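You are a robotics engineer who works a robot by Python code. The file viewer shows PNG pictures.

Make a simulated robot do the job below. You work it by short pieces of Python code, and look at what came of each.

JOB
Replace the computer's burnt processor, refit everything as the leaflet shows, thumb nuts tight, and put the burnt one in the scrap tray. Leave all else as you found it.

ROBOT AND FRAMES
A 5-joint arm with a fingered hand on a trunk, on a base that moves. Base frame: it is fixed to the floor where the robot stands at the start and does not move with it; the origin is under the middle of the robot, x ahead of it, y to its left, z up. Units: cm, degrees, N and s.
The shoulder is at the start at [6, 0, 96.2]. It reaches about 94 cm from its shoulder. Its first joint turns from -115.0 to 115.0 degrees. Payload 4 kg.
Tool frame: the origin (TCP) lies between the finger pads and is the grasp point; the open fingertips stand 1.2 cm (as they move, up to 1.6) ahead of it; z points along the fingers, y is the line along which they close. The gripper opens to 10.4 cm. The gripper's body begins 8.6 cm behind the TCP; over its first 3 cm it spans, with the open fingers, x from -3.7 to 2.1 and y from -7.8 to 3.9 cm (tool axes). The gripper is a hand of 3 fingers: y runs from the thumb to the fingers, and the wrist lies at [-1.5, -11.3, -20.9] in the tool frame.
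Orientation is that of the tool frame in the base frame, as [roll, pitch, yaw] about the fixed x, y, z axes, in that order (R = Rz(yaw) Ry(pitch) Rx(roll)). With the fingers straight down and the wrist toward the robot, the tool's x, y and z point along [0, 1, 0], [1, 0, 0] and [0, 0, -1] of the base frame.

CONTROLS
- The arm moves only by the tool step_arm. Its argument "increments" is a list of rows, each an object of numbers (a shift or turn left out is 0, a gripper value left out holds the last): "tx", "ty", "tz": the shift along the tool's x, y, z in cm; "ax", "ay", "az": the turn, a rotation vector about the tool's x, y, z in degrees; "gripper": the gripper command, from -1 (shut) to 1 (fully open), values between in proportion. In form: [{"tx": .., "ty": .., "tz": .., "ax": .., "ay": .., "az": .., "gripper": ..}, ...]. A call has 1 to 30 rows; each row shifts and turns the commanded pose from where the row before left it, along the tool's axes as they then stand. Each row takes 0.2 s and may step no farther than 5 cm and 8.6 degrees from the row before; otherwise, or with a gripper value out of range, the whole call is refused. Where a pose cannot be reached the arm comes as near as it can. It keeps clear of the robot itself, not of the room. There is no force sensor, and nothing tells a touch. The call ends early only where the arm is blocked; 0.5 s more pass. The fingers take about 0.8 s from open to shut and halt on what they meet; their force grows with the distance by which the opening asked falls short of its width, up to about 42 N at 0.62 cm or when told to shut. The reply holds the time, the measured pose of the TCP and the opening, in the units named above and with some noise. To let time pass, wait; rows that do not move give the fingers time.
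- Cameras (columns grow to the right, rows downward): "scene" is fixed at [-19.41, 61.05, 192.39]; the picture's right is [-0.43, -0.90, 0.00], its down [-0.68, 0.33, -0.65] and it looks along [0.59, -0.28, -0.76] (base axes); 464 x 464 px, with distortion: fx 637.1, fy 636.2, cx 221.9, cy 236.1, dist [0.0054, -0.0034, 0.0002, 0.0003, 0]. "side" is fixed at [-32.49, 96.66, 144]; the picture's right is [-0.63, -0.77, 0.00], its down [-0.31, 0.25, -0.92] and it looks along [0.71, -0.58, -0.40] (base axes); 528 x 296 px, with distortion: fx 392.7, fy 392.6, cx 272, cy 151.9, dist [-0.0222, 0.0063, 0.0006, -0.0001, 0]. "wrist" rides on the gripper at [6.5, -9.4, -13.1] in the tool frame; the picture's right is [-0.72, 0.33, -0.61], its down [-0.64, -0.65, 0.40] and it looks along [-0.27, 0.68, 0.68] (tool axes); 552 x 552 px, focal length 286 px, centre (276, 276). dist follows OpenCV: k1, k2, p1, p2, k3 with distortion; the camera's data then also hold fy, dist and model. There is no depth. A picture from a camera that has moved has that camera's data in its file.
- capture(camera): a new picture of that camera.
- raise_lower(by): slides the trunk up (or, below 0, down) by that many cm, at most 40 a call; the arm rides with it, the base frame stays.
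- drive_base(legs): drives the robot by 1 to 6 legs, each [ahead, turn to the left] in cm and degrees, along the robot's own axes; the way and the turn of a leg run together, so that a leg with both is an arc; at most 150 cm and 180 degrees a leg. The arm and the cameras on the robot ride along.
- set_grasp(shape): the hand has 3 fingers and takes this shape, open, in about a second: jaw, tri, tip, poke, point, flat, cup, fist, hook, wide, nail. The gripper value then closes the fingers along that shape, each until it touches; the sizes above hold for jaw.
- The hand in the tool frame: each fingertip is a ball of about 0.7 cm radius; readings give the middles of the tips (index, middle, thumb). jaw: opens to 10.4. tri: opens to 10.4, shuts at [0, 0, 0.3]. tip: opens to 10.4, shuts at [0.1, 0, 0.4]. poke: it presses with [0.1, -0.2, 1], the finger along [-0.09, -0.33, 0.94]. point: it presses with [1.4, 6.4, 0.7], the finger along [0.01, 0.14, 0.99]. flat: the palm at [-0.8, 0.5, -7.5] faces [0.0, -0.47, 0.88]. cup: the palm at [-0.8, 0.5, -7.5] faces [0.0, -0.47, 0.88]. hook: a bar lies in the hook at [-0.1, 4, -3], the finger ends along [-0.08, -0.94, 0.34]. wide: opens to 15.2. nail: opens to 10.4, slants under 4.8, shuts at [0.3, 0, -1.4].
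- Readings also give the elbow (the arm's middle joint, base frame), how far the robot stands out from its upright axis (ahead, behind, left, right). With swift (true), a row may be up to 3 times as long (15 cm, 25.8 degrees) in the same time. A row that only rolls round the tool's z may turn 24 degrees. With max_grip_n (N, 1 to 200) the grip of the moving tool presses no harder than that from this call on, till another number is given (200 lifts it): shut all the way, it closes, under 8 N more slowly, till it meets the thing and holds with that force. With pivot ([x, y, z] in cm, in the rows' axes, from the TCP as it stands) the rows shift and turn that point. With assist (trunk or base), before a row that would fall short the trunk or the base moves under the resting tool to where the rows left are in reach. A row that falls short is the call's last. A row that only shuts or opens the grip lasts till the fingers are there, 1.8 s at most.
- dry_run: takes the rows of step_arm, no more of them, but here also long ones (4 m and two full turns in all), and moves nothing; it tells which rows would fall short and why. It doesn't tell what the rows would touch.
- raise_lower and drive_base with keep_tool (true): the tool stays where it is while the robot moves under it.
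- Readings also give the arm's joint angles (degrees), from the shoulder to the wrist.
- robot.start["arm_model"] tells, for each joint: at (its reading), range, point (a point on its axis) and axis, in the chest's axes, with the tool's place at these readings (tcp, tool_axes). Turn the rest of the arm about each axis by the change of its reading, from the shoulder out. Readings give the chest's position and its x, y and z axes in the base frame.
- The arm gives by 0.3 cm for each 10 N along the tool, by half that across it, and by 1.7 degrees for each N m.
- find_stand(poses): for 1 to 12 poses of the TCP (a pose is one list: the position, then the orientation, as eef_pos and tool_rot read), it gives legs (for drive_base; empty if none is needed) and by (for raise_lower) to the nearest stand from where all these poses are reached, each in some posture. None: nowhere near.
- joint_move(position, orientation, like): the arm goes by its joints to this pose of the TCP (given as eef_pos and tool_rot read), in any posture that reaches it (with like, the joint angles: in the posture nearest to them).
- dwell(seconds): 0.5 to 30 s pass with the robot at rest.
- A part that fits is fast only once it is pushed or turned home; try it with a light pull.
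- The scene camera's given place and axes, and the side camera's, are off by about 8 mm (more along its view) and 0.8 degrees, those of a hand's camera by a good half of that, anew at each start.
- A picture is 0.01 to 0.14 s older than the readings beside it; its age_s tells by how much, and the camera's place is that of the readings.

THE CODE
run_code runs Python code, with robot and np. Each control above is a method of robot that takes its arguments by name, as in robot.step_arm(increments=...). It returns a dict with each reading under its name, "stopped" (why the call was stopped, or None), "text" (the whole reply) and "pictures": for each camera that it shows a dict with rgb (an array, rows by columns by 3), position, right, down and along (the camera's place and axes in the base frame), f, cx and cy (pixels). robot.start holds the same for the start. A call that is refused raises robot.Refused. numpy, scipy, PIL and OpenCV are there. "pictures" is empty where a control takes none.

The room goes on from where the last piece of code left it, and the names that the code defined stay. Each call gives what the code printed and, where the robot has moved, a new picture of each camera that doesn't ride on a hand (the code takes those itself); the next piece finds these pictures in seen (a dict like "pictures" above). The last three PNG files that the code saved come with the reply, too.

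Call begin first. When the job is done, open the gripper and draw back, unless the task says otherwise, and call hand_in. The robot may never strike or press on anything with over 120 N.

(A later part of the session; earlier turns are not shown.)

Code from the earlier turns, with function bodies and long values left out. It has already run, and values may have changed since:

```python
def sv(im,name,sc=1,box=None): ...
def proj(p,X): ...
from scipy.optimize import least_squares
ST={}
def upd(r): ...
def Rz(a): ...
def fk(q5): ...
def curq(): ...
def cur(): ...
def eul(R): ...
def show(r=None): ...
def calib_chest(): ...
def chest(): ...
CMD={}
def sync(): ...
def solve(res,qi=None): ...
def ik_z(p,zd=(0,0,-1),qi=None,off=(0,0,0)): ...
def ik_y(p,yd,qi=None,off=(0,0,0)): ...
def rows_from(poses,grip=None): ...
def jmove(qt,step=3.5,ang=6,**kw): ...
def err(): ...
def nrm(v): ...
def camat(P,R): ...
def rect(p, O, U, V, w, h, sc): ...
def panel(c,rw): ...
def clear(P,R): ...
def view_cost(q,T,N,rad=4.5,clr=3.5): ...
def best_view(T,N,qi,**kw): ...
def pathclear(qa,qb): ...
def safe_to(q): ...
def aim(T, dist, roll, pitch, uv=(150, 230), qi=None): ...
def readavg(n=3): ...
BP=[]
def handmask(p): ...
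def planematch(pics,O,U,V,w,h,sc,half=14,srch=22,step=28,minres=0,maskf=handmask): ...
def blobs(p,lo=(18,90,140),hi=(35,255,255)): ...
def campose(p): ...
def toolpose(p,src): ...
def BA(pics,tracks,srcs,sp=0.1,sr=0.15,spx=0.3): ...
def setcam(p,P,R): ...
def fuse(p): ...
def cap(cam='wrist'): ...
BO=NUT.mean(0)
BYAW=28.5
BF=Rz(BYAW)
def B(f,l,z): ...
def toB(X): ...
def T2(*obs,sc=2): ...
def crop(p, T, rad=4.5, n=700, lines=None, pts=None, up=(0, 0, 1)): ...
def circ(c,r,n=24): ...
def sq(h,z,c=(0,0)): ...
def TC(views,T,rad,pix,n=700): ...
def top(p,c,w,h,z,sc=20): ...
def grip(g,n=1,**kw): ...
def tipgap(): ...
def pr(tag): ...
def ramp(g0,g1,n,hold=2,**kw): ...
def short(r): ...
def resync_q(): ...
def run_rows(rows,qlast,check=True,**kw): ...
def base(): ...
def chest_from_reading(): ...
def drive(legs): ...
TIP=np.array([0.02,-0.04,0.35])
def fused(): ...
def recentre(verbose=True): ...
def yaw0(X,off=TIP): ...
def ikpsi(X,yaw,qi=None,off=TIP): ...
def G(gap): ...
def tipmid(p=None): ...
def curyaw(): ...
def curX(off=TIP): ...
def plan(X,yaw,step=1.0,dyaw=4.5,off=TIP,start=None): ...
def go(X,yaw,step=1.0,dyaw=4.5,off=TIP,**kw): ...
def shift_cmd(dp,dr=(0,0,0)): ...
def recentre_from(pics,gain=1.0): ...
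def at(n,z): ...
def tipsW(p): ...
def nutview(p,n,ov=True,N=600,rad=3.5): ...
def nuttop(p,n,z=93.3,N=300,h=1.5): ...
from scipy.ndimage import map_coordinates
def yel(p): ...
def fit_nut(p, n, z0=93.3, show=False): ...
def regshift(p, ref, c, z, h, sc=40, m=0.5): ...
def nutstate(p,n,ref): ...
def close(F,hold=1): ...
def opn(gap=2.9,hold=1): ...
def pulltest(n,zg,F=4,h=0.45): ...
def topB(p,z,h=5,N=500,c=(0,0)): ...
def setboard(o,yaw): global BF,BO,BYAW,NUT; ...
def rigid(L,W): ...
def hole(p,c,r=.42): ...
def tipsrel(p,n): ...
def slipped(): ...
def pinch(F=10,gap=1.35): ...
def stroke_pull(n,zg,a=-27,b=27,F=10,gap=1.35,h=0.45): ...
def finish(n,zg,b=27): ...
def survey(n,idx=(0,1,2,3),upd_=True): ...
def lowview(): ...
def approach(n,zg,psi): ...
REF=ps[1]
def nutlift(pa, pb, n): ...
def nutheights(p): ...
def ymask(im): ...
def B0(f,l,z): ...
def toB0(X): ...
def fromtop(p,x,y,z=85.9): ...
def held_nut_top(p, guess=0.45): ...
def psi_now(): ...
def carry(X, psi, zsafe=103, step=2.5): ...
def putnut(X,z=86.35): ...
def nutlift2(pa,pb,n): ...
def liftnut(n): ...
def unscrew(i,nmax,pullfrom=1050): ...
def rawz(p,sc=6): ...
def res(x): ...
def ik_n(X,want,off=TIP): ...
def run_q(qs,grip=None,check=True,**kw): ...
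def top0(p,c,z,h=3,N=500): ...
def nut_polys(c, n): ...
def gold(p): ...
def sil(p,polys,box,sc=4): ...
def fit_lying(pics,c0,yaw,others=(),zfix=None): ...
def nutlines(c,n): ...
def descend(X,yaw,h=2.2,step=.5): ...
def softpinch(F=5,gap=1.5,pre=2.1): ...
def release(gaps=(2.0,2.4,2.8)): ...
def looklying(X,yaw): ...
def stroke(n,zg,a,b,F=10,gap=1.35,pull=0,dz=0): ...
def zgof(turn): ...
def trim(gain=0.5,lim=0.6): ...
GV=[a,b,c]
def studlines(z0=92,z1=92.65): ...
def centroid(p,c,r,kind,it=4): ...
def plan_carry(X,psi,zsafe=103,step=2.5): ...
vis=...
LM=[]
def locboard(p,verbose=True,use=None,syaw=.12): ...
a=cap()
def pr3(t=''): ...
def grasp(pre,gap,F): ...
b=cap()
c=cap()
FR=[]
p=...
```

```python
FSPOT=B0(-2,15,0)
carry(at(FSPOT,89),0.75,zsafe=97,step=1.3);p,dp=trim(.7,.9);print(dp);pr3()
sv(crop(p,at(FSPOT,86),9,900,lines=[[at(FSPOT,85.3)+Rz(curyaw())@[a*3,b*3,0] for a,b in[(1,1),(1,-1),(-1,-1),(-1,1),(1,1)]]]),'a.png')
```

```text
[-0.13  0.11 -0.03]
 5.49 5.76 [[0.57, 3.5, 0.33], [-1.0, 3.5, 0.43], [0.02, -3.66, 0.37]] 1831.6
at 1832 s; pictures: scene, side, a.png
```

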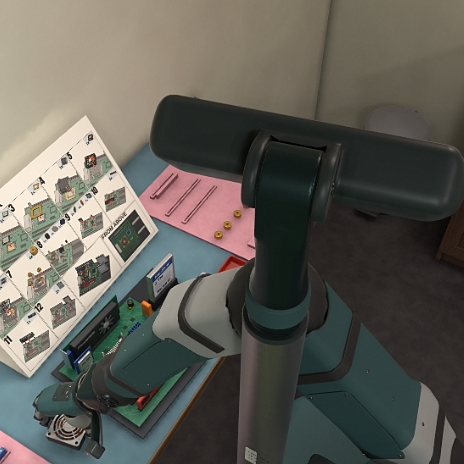

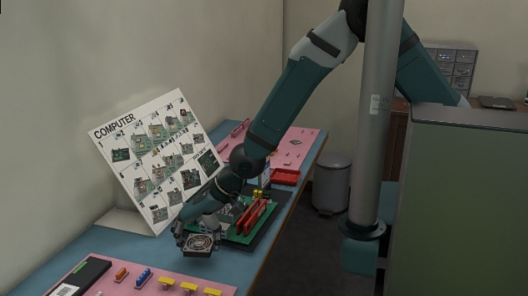

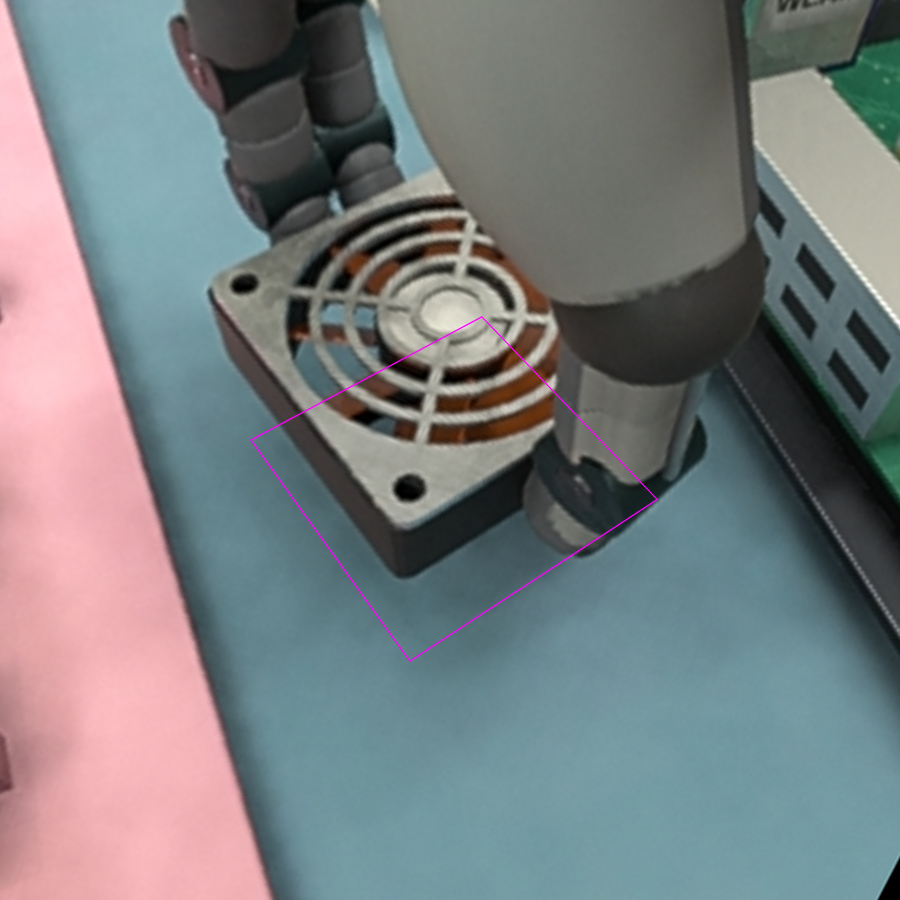

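```python
def touchdown(X,z0,zmin,dz=.15,thr=.2):
    go(at(X,z0+.8),curyaw(),step=.6);trim(.5);go(at(X,z0),curyaw(),step=.3);z=z0;e0=cap();e0=e0['tool'][0][2]-CMD['p'][2];log=[round(e0,2)]
    while z>zmin+1e-6:
        z-=dz;go(at(X,z),curyaw());p=cap();e=p['tool'][0][2]-CMD['p'][2];log.append(round(e,2))
        if e-max(e0,0)>thr:break
    print('touchdown',round(z,2),[float(x) for x in log],'tip z',(p['tool'][0]+p['tool'][1]@TIP)[2].round(2));return p
a=touchdown(FSPOT,86.35,85.6);FANPUT=(a['tool'],curyaw())
upd(robot.step_arm(increments=[{'gripper':G(g)} for g in(6.1,6.6,7.3)]+[{},{}]));b=cap();go(at(FSPOT,90),curyaw(),step=.7);c=cap()
sv(np.hstack([crop(p,at(FSPOT,86.5),5.5,600) for p in(a,b,c)]),'a.png')
upd(robot.step_arm(increments=[{'gripper':G(6.9)},{}]));carry(B(-2.5,-5,99),0,zsafe=99);trim(.8,1);a=cap();locboard(a);go(B(0,0,95),BYAW,step=2);b,_=trim(.5);locboard(b)
sv(np.hstack([topB(a,90.25,4,700),crop(b,B(0,0,90),6,700,lines=[sq(3,90.25),sq(3,87.4)])]),'b.png')
```

```text
touchdown 85.6 [-0.04, -0.05, -0.02, 0.02, 0.09, 0.19] tip z 85.79
loc [0, 1, 2, 3, 4, 5, 6, 7, 8, 10, 11] shift(B) [ 0.04 -0.04  0.04] yaw 0.04 rms px 0.09
loc [0, 1, 2, 3, 4, 5, 6, 7] shift(B) [0.   0.03 0.02] yaw -0.05 rms px 0.07
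at 1846 s; pictures: scene, side, a.png, b.png
```

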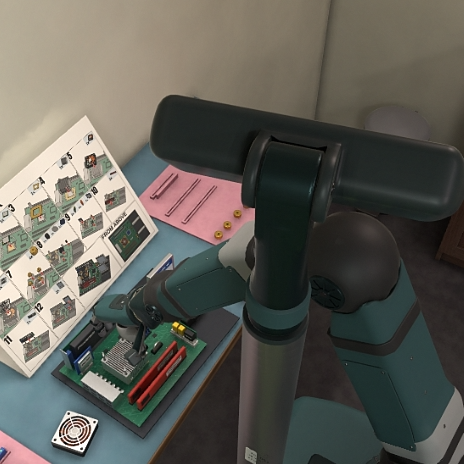

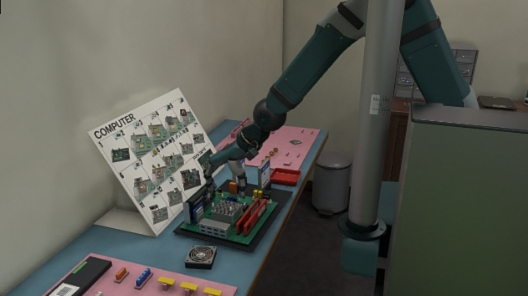

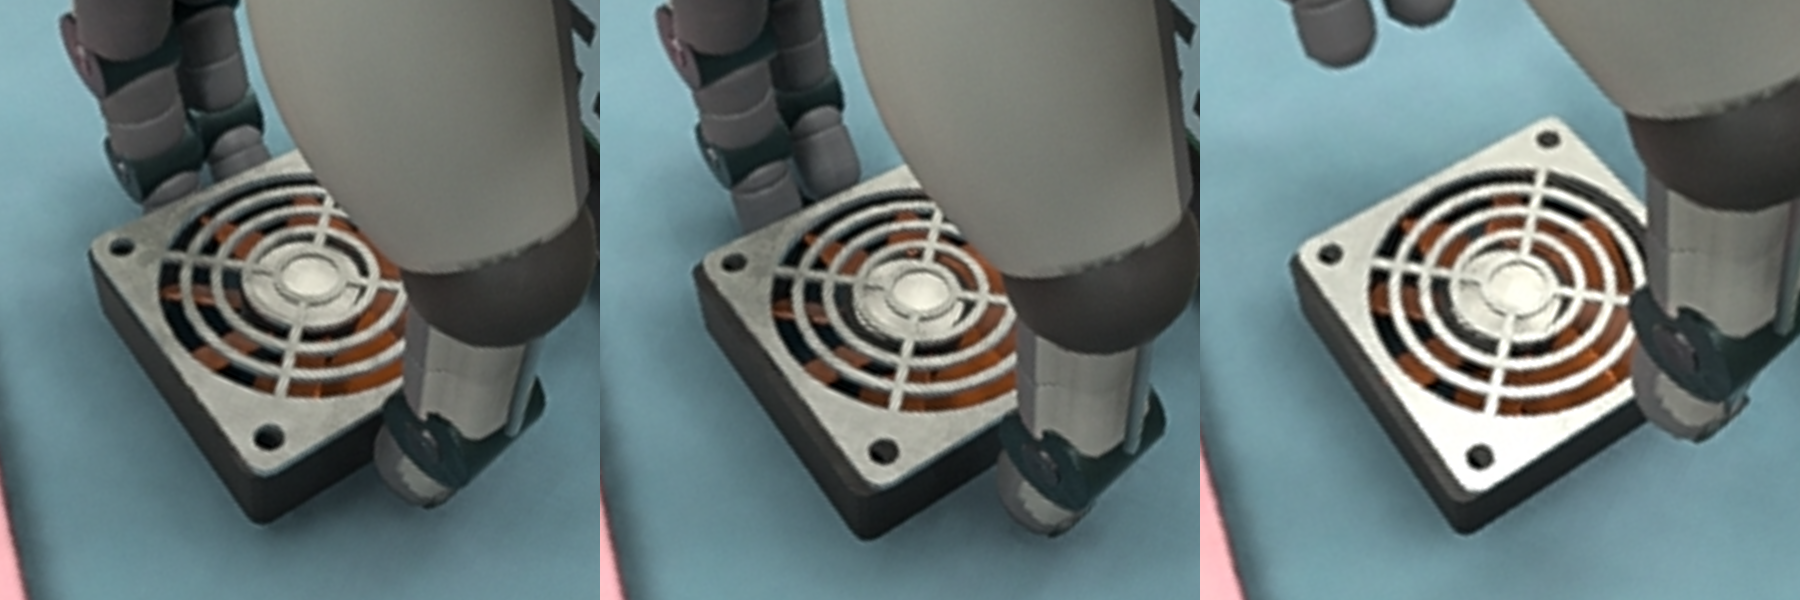

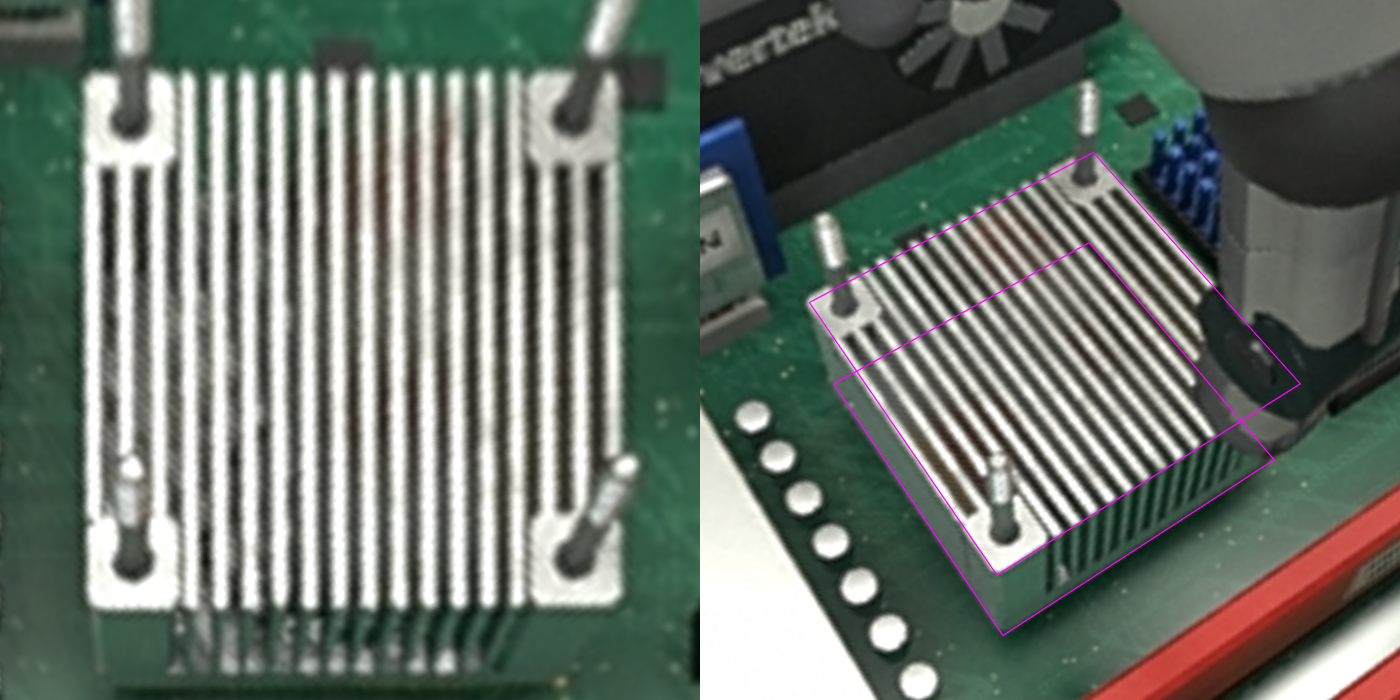

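```python
go(B(0,0,92),BYAW);trim(.5);go(B(0,0,90.3),BYAW,step=.5);trim(.4);go(B(0,0,89.4),BYAW,step=.4);a=cap();print(a['tool'][0]-CMD['p']);locboard(a)
grasp(6.4,5.2,12);b=cap();HR=[]
for z in(90.2,91.5,93,94.3,95.0,96.3):
    go(B(0,0,z),BYAW,step=.3);p=cap();HR.append(p);e=p['tool'][0]-CMD['p'];print(z,e);locboard(p)
    if e[2]<-.3:break
pr3();sv(np.hstack([crop(p,B(0,0,90),6,600) for p in(a,b,HR[0])]),'a.png');sv(np.hstack([crop(p,B(0,0,92),6,600) for p in HR[-3:]]),'b.png')
```

```text
[ 0.01 -0.05 -0.02]
loc [0, 1, 2, 3, 4, 5, 6, 11] shift(B) [-0.03 -0.04  0.1 ] yaw -0.01 rms px 0.07
pre 6.49 6.52 [[0.6, 3.9, 0.42], [-1.11, 3.95, 0.41], [-0.01, -4.02, 0.19]] 1850.3
shut 5.44 5.58 [[0.59, 3.42, 0.38], [-1.15, 3.42, 0.35], [-0.01, -3.56, 0.29]] 1851.7
wait 5.44 5.58 [[0.59, 3.42, 0.38], [-1.15, 3.42, 0.35], [-0.01, -3.56, 0.29]] 1852.7
90.2 [-0.02  0.04 -0.17]
loc [0, 1, 2, 3, 4, 5, 6, 11] shift(B) [ 0.   -0.    0.17] yaw -0.05 rms px 0.07
91.5 [-0.06  0.03 -0.25]
loc [0, 1, 2, 3, 4, 5, 6, 11] shift(B) [-0.06  0.01  0.12] yaw -0.06 rms px 0.08
93 [-0.07 -0.01 -0.18]
loc [0, 1, 2, 3, 4, 5, 6] shift(B) [-0.04 -0.04  0.12] yaw -0.05 rms px 0.1
94.3 [-0.08  0.03 -0.06]
loc [0, 1, 2, 3, 4, 5, 6, 11] shift(B) [-0.05 -0.04  0.15] yaw -0.03 rms px 0.08
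95.0 [-0.08  0.04 -0.18]
loc [0, 1, 2, 3, 4, 5, 6, 11] shift(B) [-0.04 -0.03  0.07] yaw -0.03 rms px 0.09
96.3 [-0.12  0.09 -0.15]
loc [0, 1, 2, 3, 4, 5, 6, 11] shift(B) [ 0.03 -0.02  0.11] yaw -0.05 rms px 0.07
 5.4 5.65 [[0.47, 3.44, 0.44], [-1.08, 3.35, 0.42], [-0.02, -3.61, 0.3]] 1860.1
at 1860 s; pictures: scene, side, a.png, b.png
```

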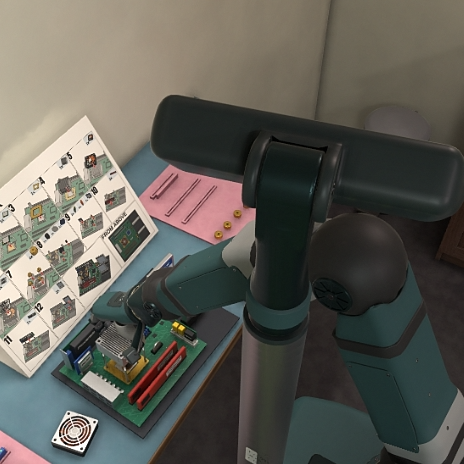

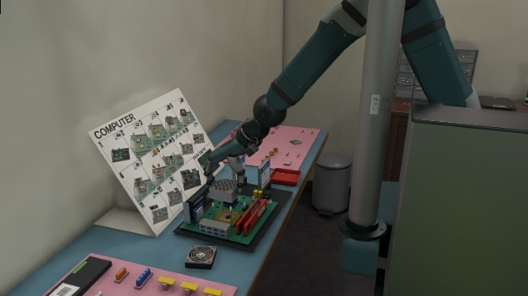

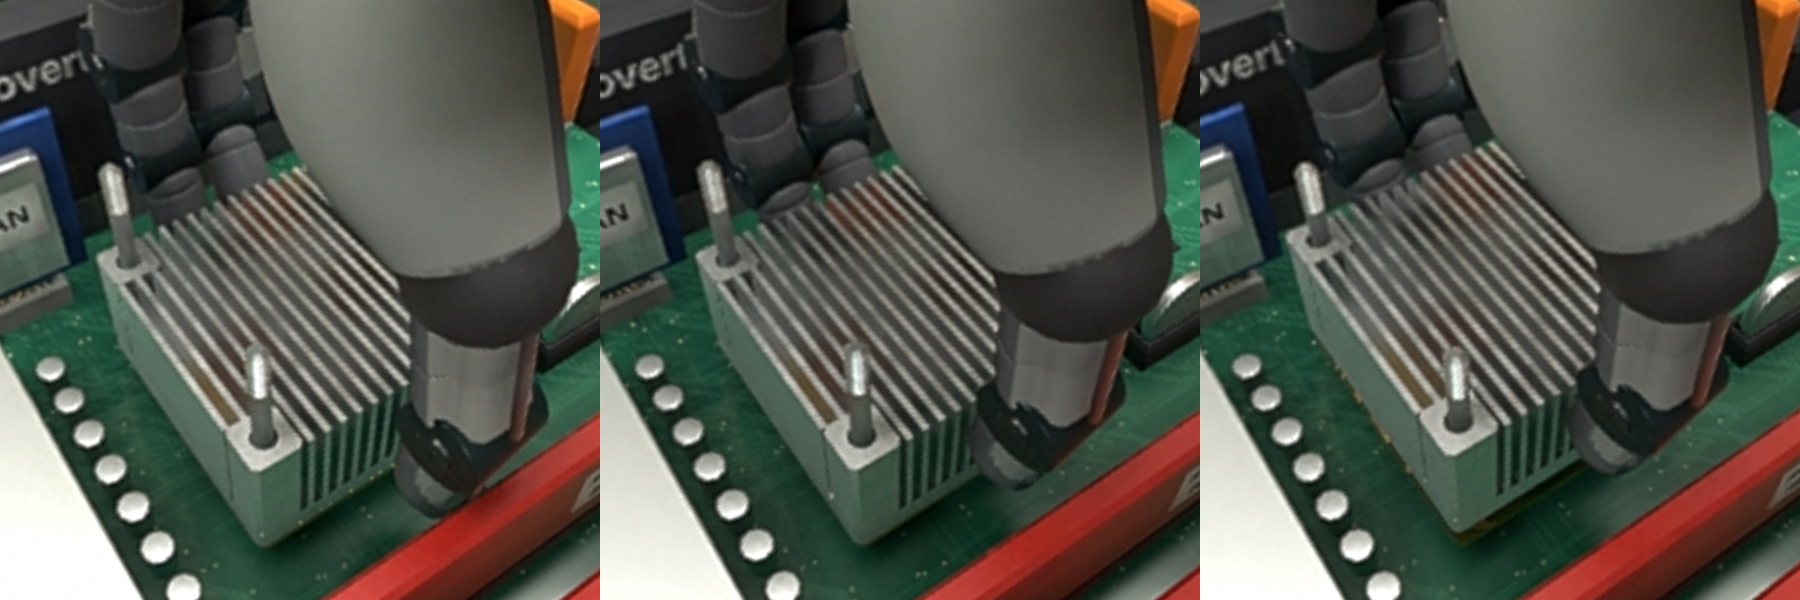

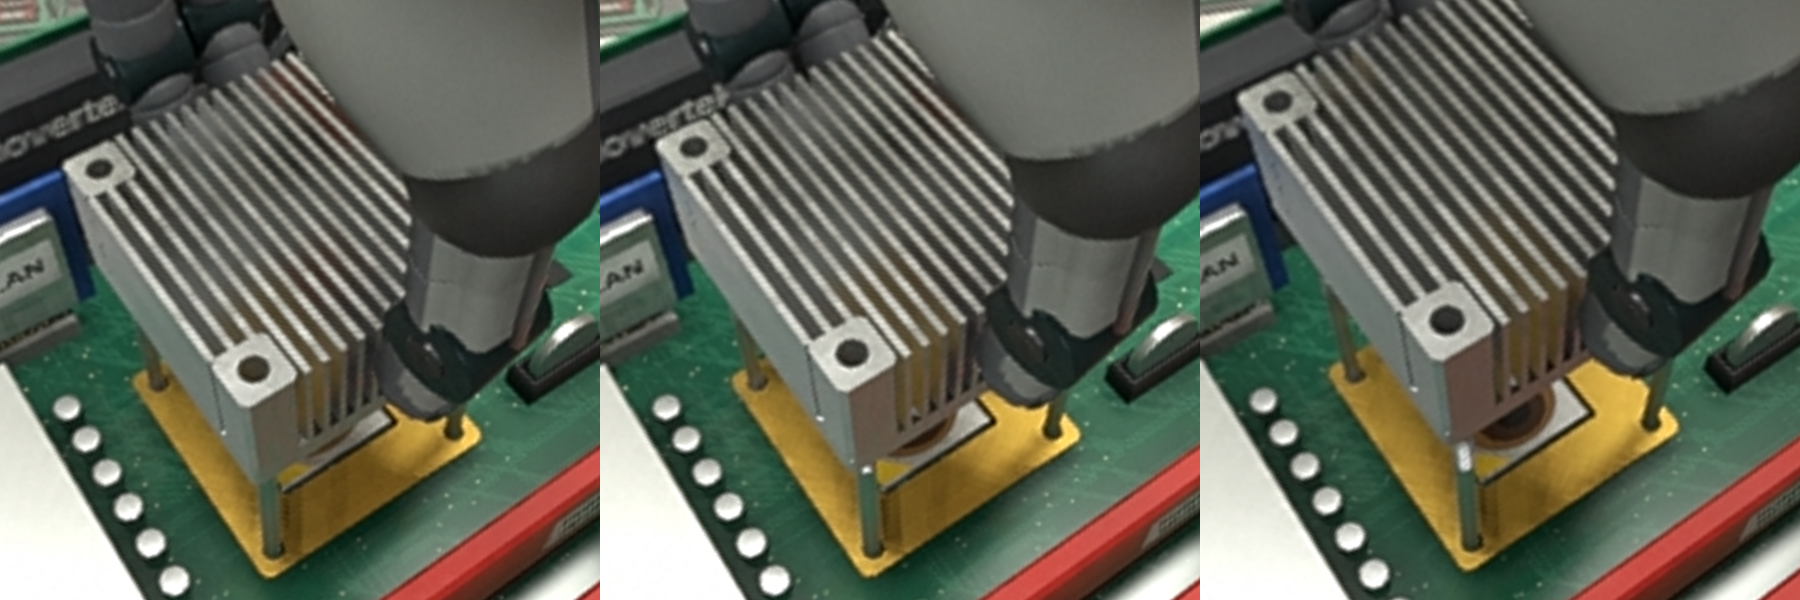

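```python
HSPOT=B0(5.5,-28.5,0)
carry(at(HSPOT,92),0.75,zsafe=102.5,step=1.8);p,dp=trim(.7,1.0);print(dp);pr3()
sv(crop(p,at(HSPOT,86),10,900,lines=[[at(HSPOT,85.2)+Rz(curyaw())@[a*3,b*3,0] for a,b in[(1,1),(1,-1),(-1,-1),(-1,1),(1,1)]]]),'a.png')
```

```text
[-0.2   0.12  0.1 ]
 5.44 5.54 [[0.47, 3.33, 0.4], [-1.13, 3.45, 0.32], [-0.02, -3.61, 0.3]] 1866.0
at 1866 s; pictures: scene, side, a.png
```

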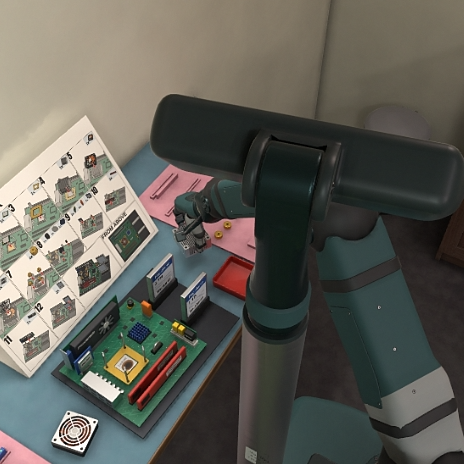

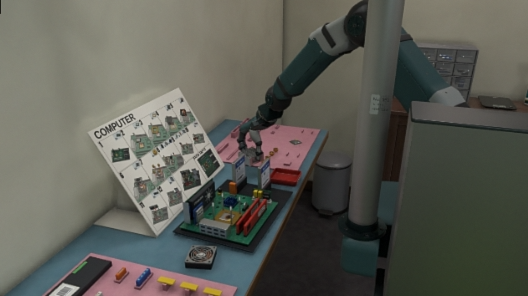

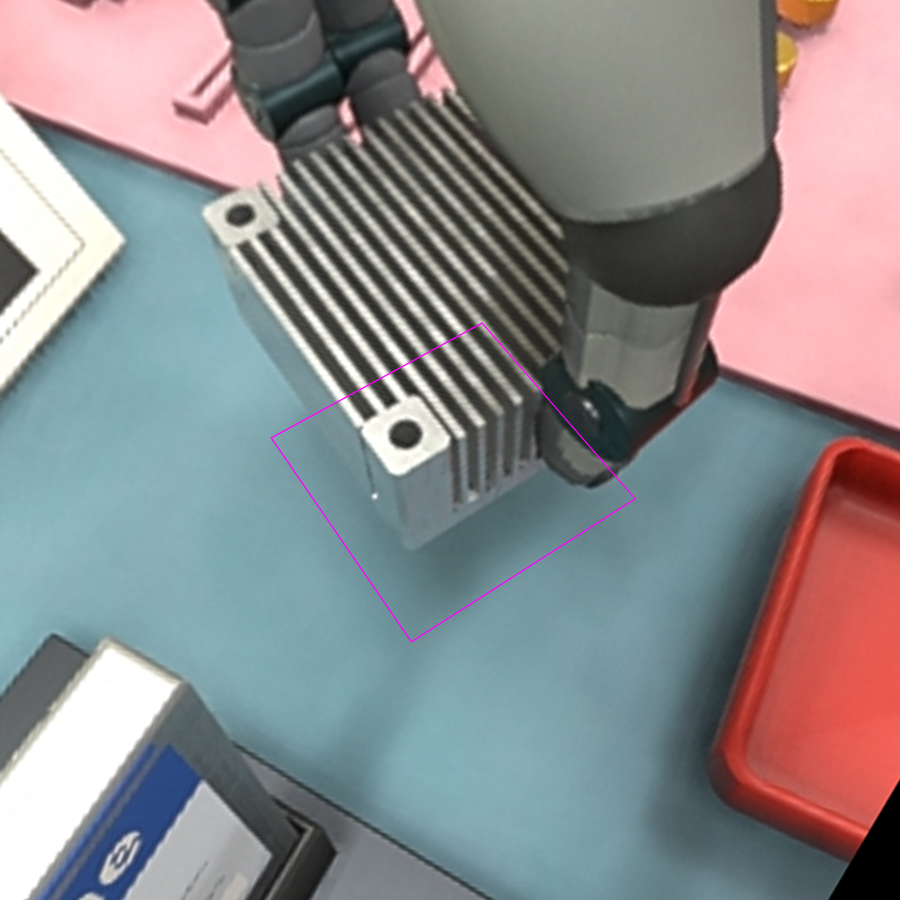

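```python
a=touchdown(HSPOT,87.6,86.7);HSPUT=(a['tool'],curyaw())
upd(robot.step_arm(increments=[{'gripper':G(g)} for g in(6.1,6.6,7.1)]+[{},{}]));b=cap();go(at(HSPOT,92),curyaw(),step=.7);c=cap();HSV=[a,b,c]
sv(np.hstack([crop(p,at(HSPOT,87.5),5.5,600) for p in(a,b,c)]),'a.png')
carry(B(-2.5,-5,98),0,zsafe=101);trim(.8,1);a=cap();locboard(a);go(B(-1,-3,96),yaw0(B(0,0,96))-30,step=2);b,_=trim(.5);locboard(b);go(B(0,0,95),BYAW,step=2);c,_=trim(.5);locboard(c);FV=[a,b,c]
sv(np.hstack([topB(a,87.5,4,700),topB(b,87.5,4,700)]),'b.png');sv(crop(c,B(0,0,88),6,1000,lines=[sq(3,87.5)]+studlines(87.5,92.6)),'c.png')
```

```text
touchdown 86.7 [-0.01, 0.09, 0.05, 0.08, 0.01, 0.13, 0.13] tip z 86.84
loc [0, 1, 2, 3, 4, 5, 6, 7, 8, 10, 11] shift(B) [ 0.07 -0.07  0.04] yaw 0.0 rms px 0.07
loc [0, 1, 2, 3, 4, 5, 6, 7, 8, 9] shift(B) [0.08 0.1  0.03] yaw -0.49 rms px 0.28
loc [0, 1, 2, 3, 4, 5, 6, 7, 9, 11] shift(B) [-0.03 -0.02  0.08] yaw -0.04 rms px 0.33
at 1883 s; pictures: scene, side, a.png, b.png, c.png
```

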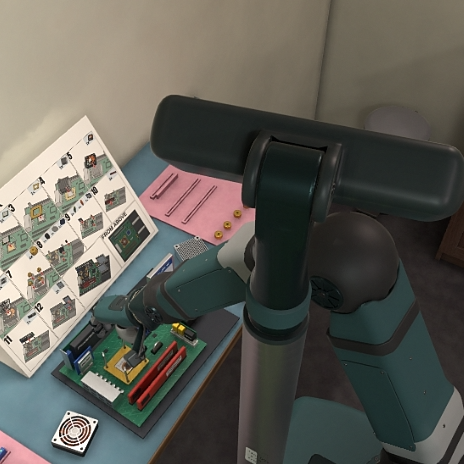

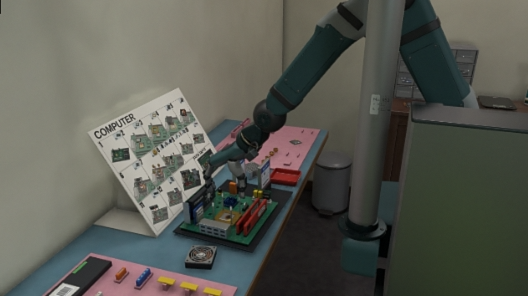

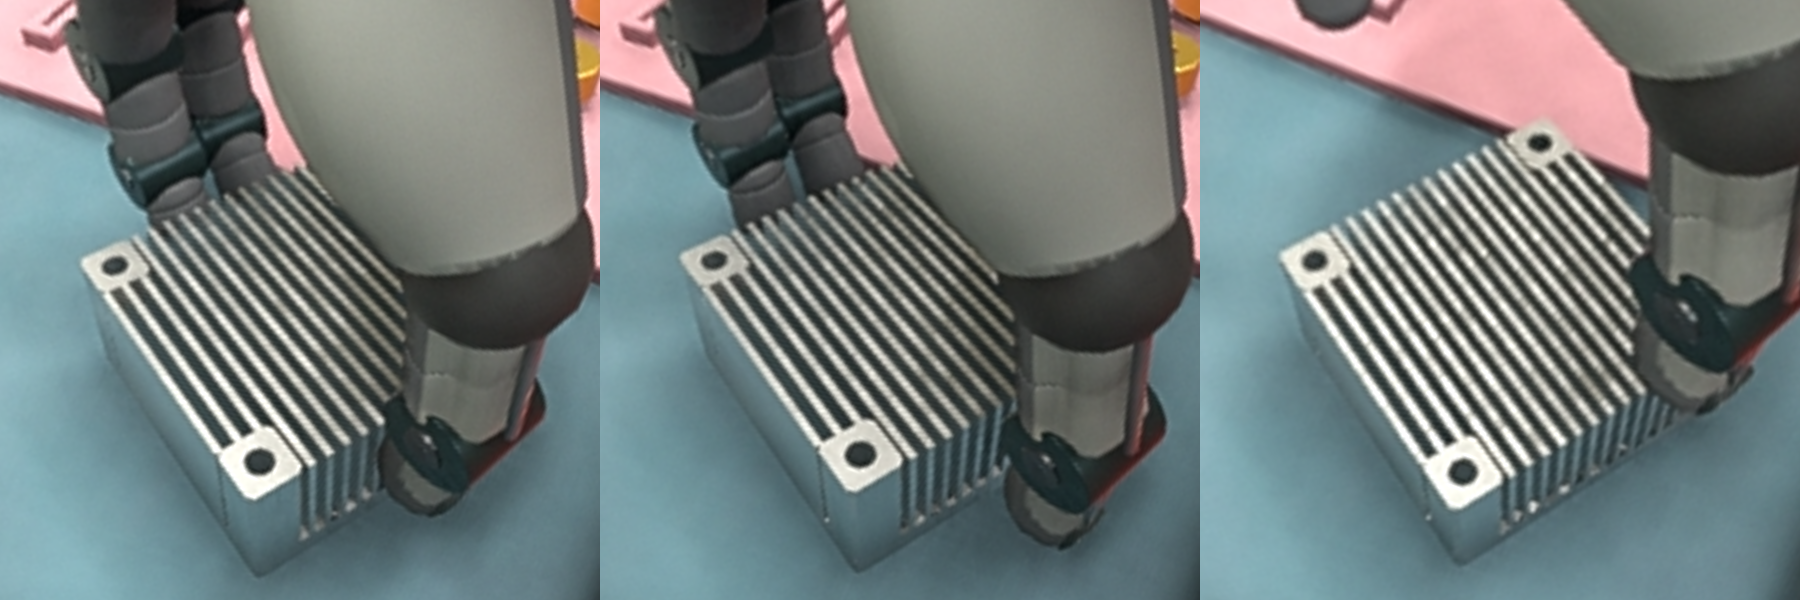

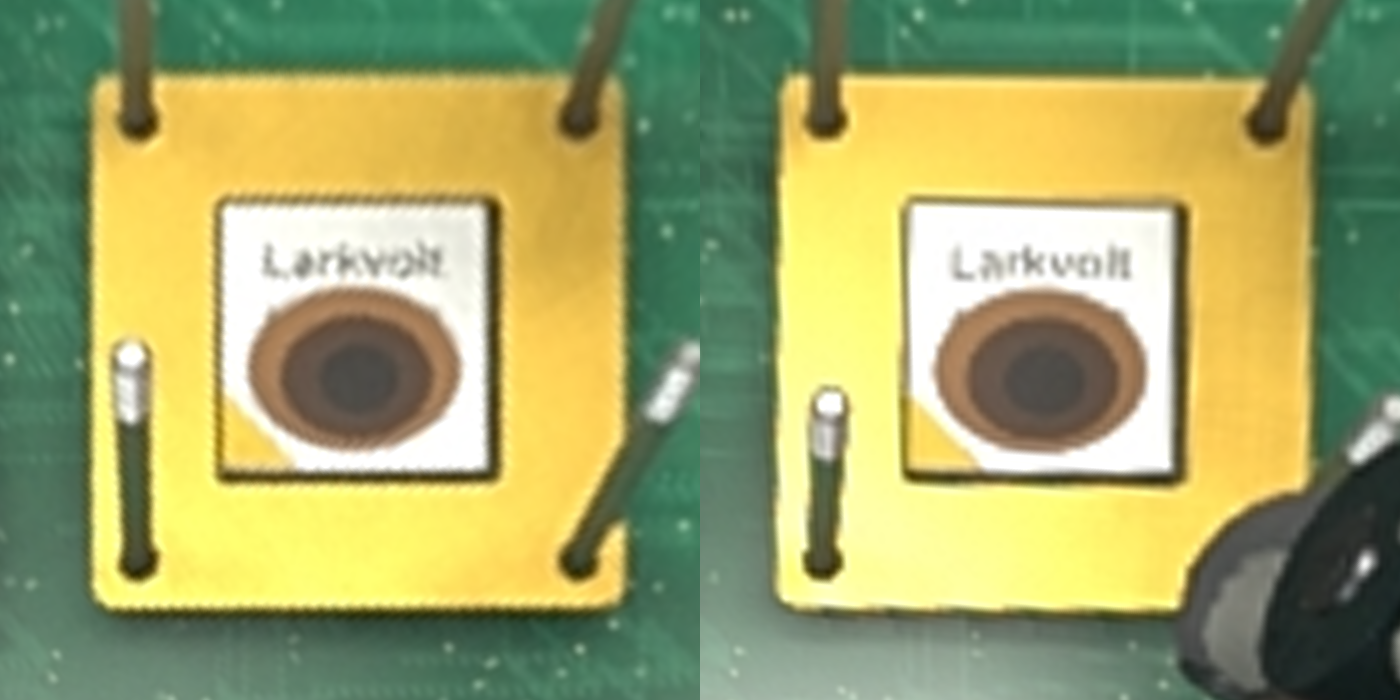

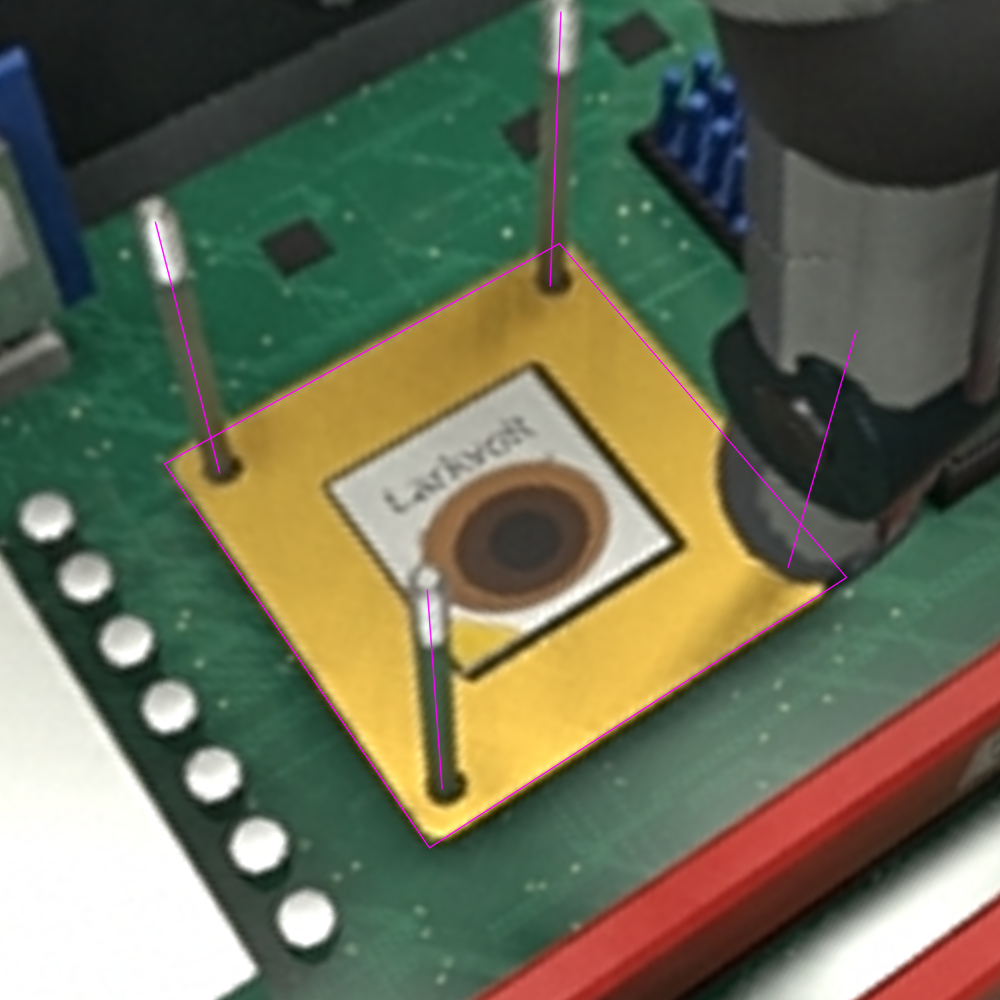

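```python
USE=[0,1,2,3,4,5,6,7,8,10,11]
_loc=locboard
def locboard(p,verbose=True,use=USE,syaw=.12): return _loc(p,verbose,use,syaw)
upd(robot.step_arm(increments=[{'gripper':G(6.55)},{},{}],max_grip_n=6));upd(robot.dwell(seconds=1));pr3()
go(B(.2,0,91),BYAW);trim(.5);go(B(.2,0,89.8),BYAW,step=.5);trim(.5);v=[]
def state(p,tag=''):
    x,n=locboard(p,False);T=[toB(t-x[:3]) for t in tipsW(p)];print(tag,'err',(p['tool'][0]-CMD['p'])@BF,'loc',x[:3]@BF,n,'tips',*T);return T
for z in(89.2,88.7,88.3,88.0,87.8):
    go(B(.2,0,z),BYAW,step=.25);p=cap();T=state(p,z);v.append(crop(p,B(-3,0,88.5),4,450))
    e=(p['tool'][0]-CMD['p'])@BF
    if e[0]>.2 or e[2]>.25:break
sv(np.hstack(v[-3:]),'a.png')
```

```text
6.69 6.62 [[0.6, 3.89, 0.4], [-1.06, 4.0, 0.37], [-0.01, -4.13, 0.28]] 1885.7
89.2 err [ 0.04 -0.   -0.01] loc [0.   0.02 0.03] 8 tips [ 4.17  0.56 89.11] [ 4.27 -1.1  89.15] [-3.85 -0.04 89.24]
88.7 err [ 0.02 -0.02  0.07] loc [-0.02 -0.01  0.08] 8 tips [ 4.17  0.56 88.63] [ 4.28 -1.1  88.68] [-3.85 -0.04 88.77]
88.3 err [ 0.13 -0.04  0.11] loc [ 0.02 -0.04  0.06] 8 tips [ 4.24  0.57 88.29] [ 4.35 -1.09 88.33] [-3.78 -0.03 88.42]
88.0 err [ 0.04 -0.1   0.19] loc [-0.09 -0.09  0.12] 8 tips [ 4.26  0.57 88.01] [ 4.37 -1.09 88.05] [-3.76 -0.03 88.14]
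87.8 err [ 0.06 -0.04  0.11] loc [-0.01 -0.03  0.06] 8 tips [ 4.2   0.56 87.79] [ 4.31 -1.1  87.84] [-3.82 -0.04 87.93]
at 1892 s; pictures: scene, side, a.png
```

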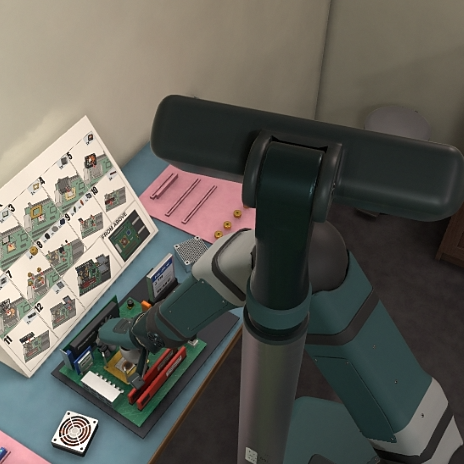

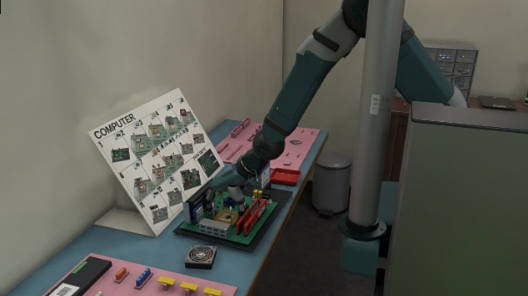

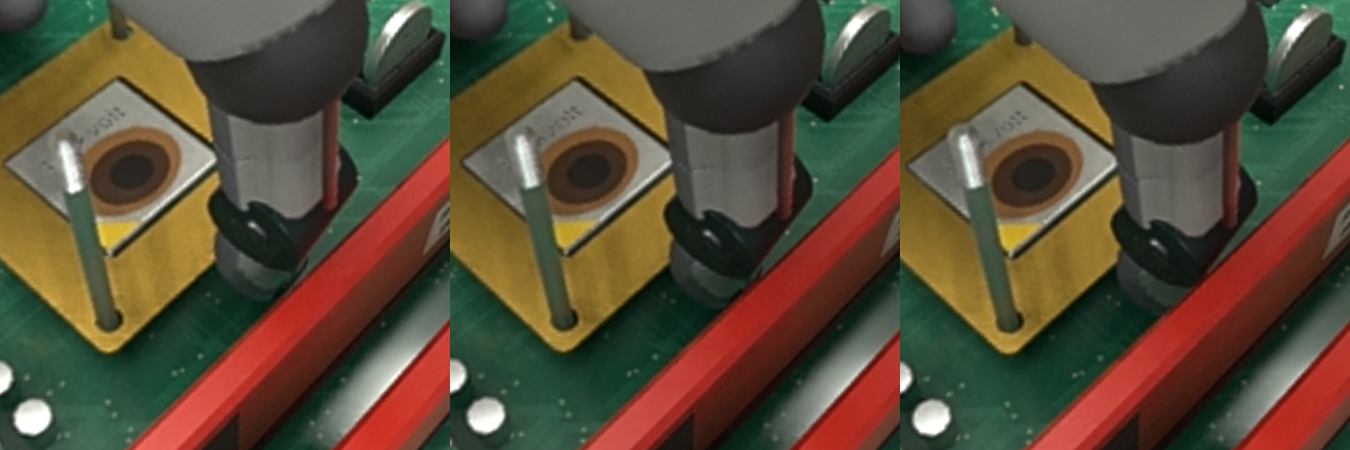

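```python
go(B(.12,0,87.58),BYAW,step=.25);a=cap();state(a,'low')
upd(robot.step_arm(increments=[{'gripper':G(5.6)},{},{}],max_grip_n=6));pr3('shut');upd(robot.dwell(seconds=1));pr3('wait');b=cap();state(b,'shut')
go(B(.03,0,88.3),BYAW,step=.15);c=cap();state(c,'lift');pr3()
sv(np.hstack([crop(p,B(0,0,88),5.5,600,pts=tipsW(p)) for p in(a,b,c)]),'a.png')
```

```text
low err [0.03 0.01 0.23] loc [-0.06  0.04  0.09] 8 tips [ 4.14  0.55 87.66] [ 4.25 -1.11 87.71] [-3.72  0.03 87.73]
shut 5.63 5.82 [[0.57, 3.48, 0.43], [-1.1, 3.39, 0.37], [0.04, -3.74, 0.3]] 1893.7
wait 5.65 5.82 [[0.57, 3.48, 0.43], [-1.1, 3.39, 0.37], [0.04, -3.74, 0.3]] 1894.7
shut err [0.07 0.01 0.23] loc [-0.02  0.03  0.09] 8 tips [ 3.74  0.52 87.65] [ 3.65 -1.14 87.72] [-3.48  0.   87.76]
lift err [ 0.06 -0.05  0.09] loc [ 0.01 -0.06  0.17] 8 tips [ 3.59  0.57 88.15] [ 3.73 -1.14 88.14] [-3.45  0.01 88.28]
 5.6 5.64 [[0.59, 3.46, 0.41], [-1.12, 3.61, 0.44], [0.02, -3.58, 0.3]] 1896.0
at 1896 s; pictures: scene, side, a.png
```

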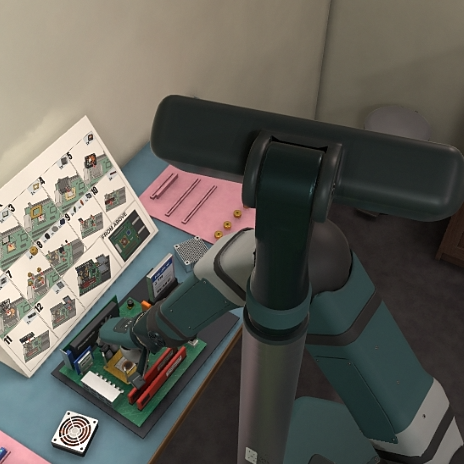

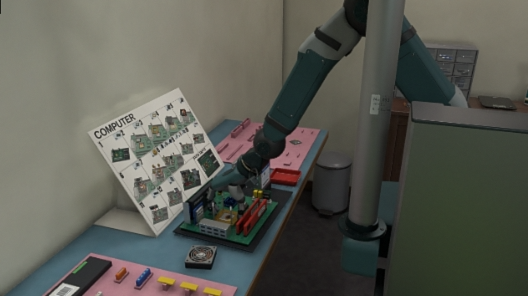

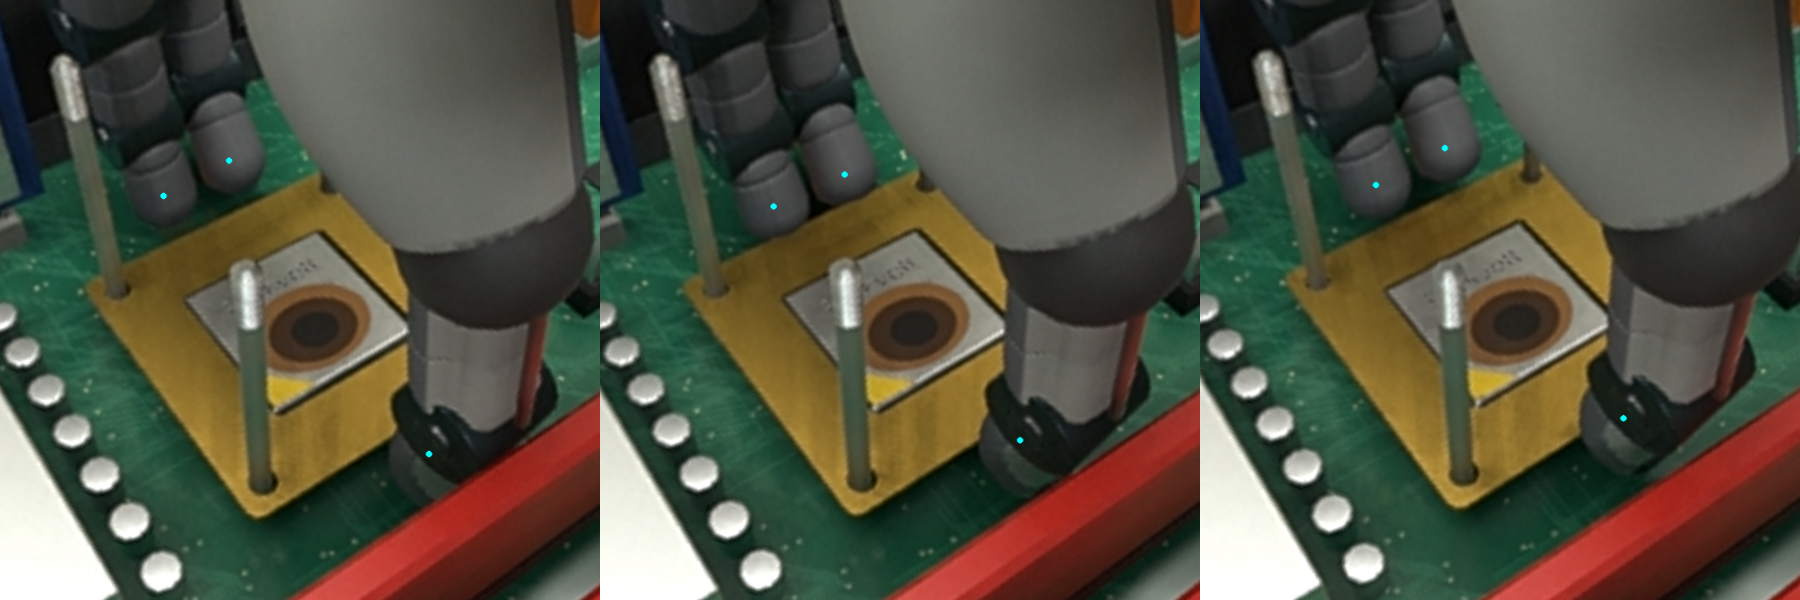

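```python
upd(robot.step_arm(increments=[{'gripper':G(6.55)},{},{}],max_grip_n=10));upd(robot.dwell(seconds=.7));pr3()
go(B(.18,0,88.2),BYAW);trim(.5);go(B(.15,0,87.4),BYAW,step=.2);a=cap();state(a,'low')
upd(robot.step_arm(increments=[{'gripper':G(5.2)},{},{}]));pr3('shut');upd(robot.dwell(seconds=1));pr3('wait');b=cap();state(b,'shut')
go(B(.03,0,88.2),BYAW,step=.15);c=cap();state(c,'lift');pr3()
sv(np.hstack([crop(p,B(0,0,88),5.5,600,pts=tipsW(p)) for p in(a,b,c)]),'a.png')
```

```text
6.48 6.66 [[0.54, 3.97, 0.39], [-1.11, 3.88, 0.37], [0.09, -4.09, 0.36]] 1897.7
low err [ 0.1  -0.04  0.34] loc [ 0.01 -0.01  0.08] 8 tips [ 4.25  0.48 87.62] [ 4.16 -1.17 87.66] [-3.65 -0.11 87.65]
shut 5.7 5.99 [[0.6, 3.55, 0.4], [-1.04, 3.41, 0.42], [-0.04, -3.84, 0.31]] 1900.7
wait 5.46 5.56 [[0.63, 3.24, 0.46], [-1.04, 3.29, 0.39], [-0.01, -3.72, 0.35]] 1901.7
shut err [0.1  0.02 0.38] loc [ 0.03 -0.01  0.12] 8 tips [ 3.49  0.64 87.56] [ 3.54 -1.03 87.64] [-3.47  0.   87.66]
lift err [ 0.08 -0.03  0.1 ] loc [ 0.06 -0.02  0.14] 8 tips [ 3.02  0.62 88.13] [ 3.23 -1.09 88.12] [-2.82  0.01 88.24]
 4.5 4.44 [[0.64, 2.93, 0.38], [-1.07, 3.14, 0.4], [0.03, -2.91, 0.26]] 1903.4
at 1903 s; pictures: scene, side, a.png
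```

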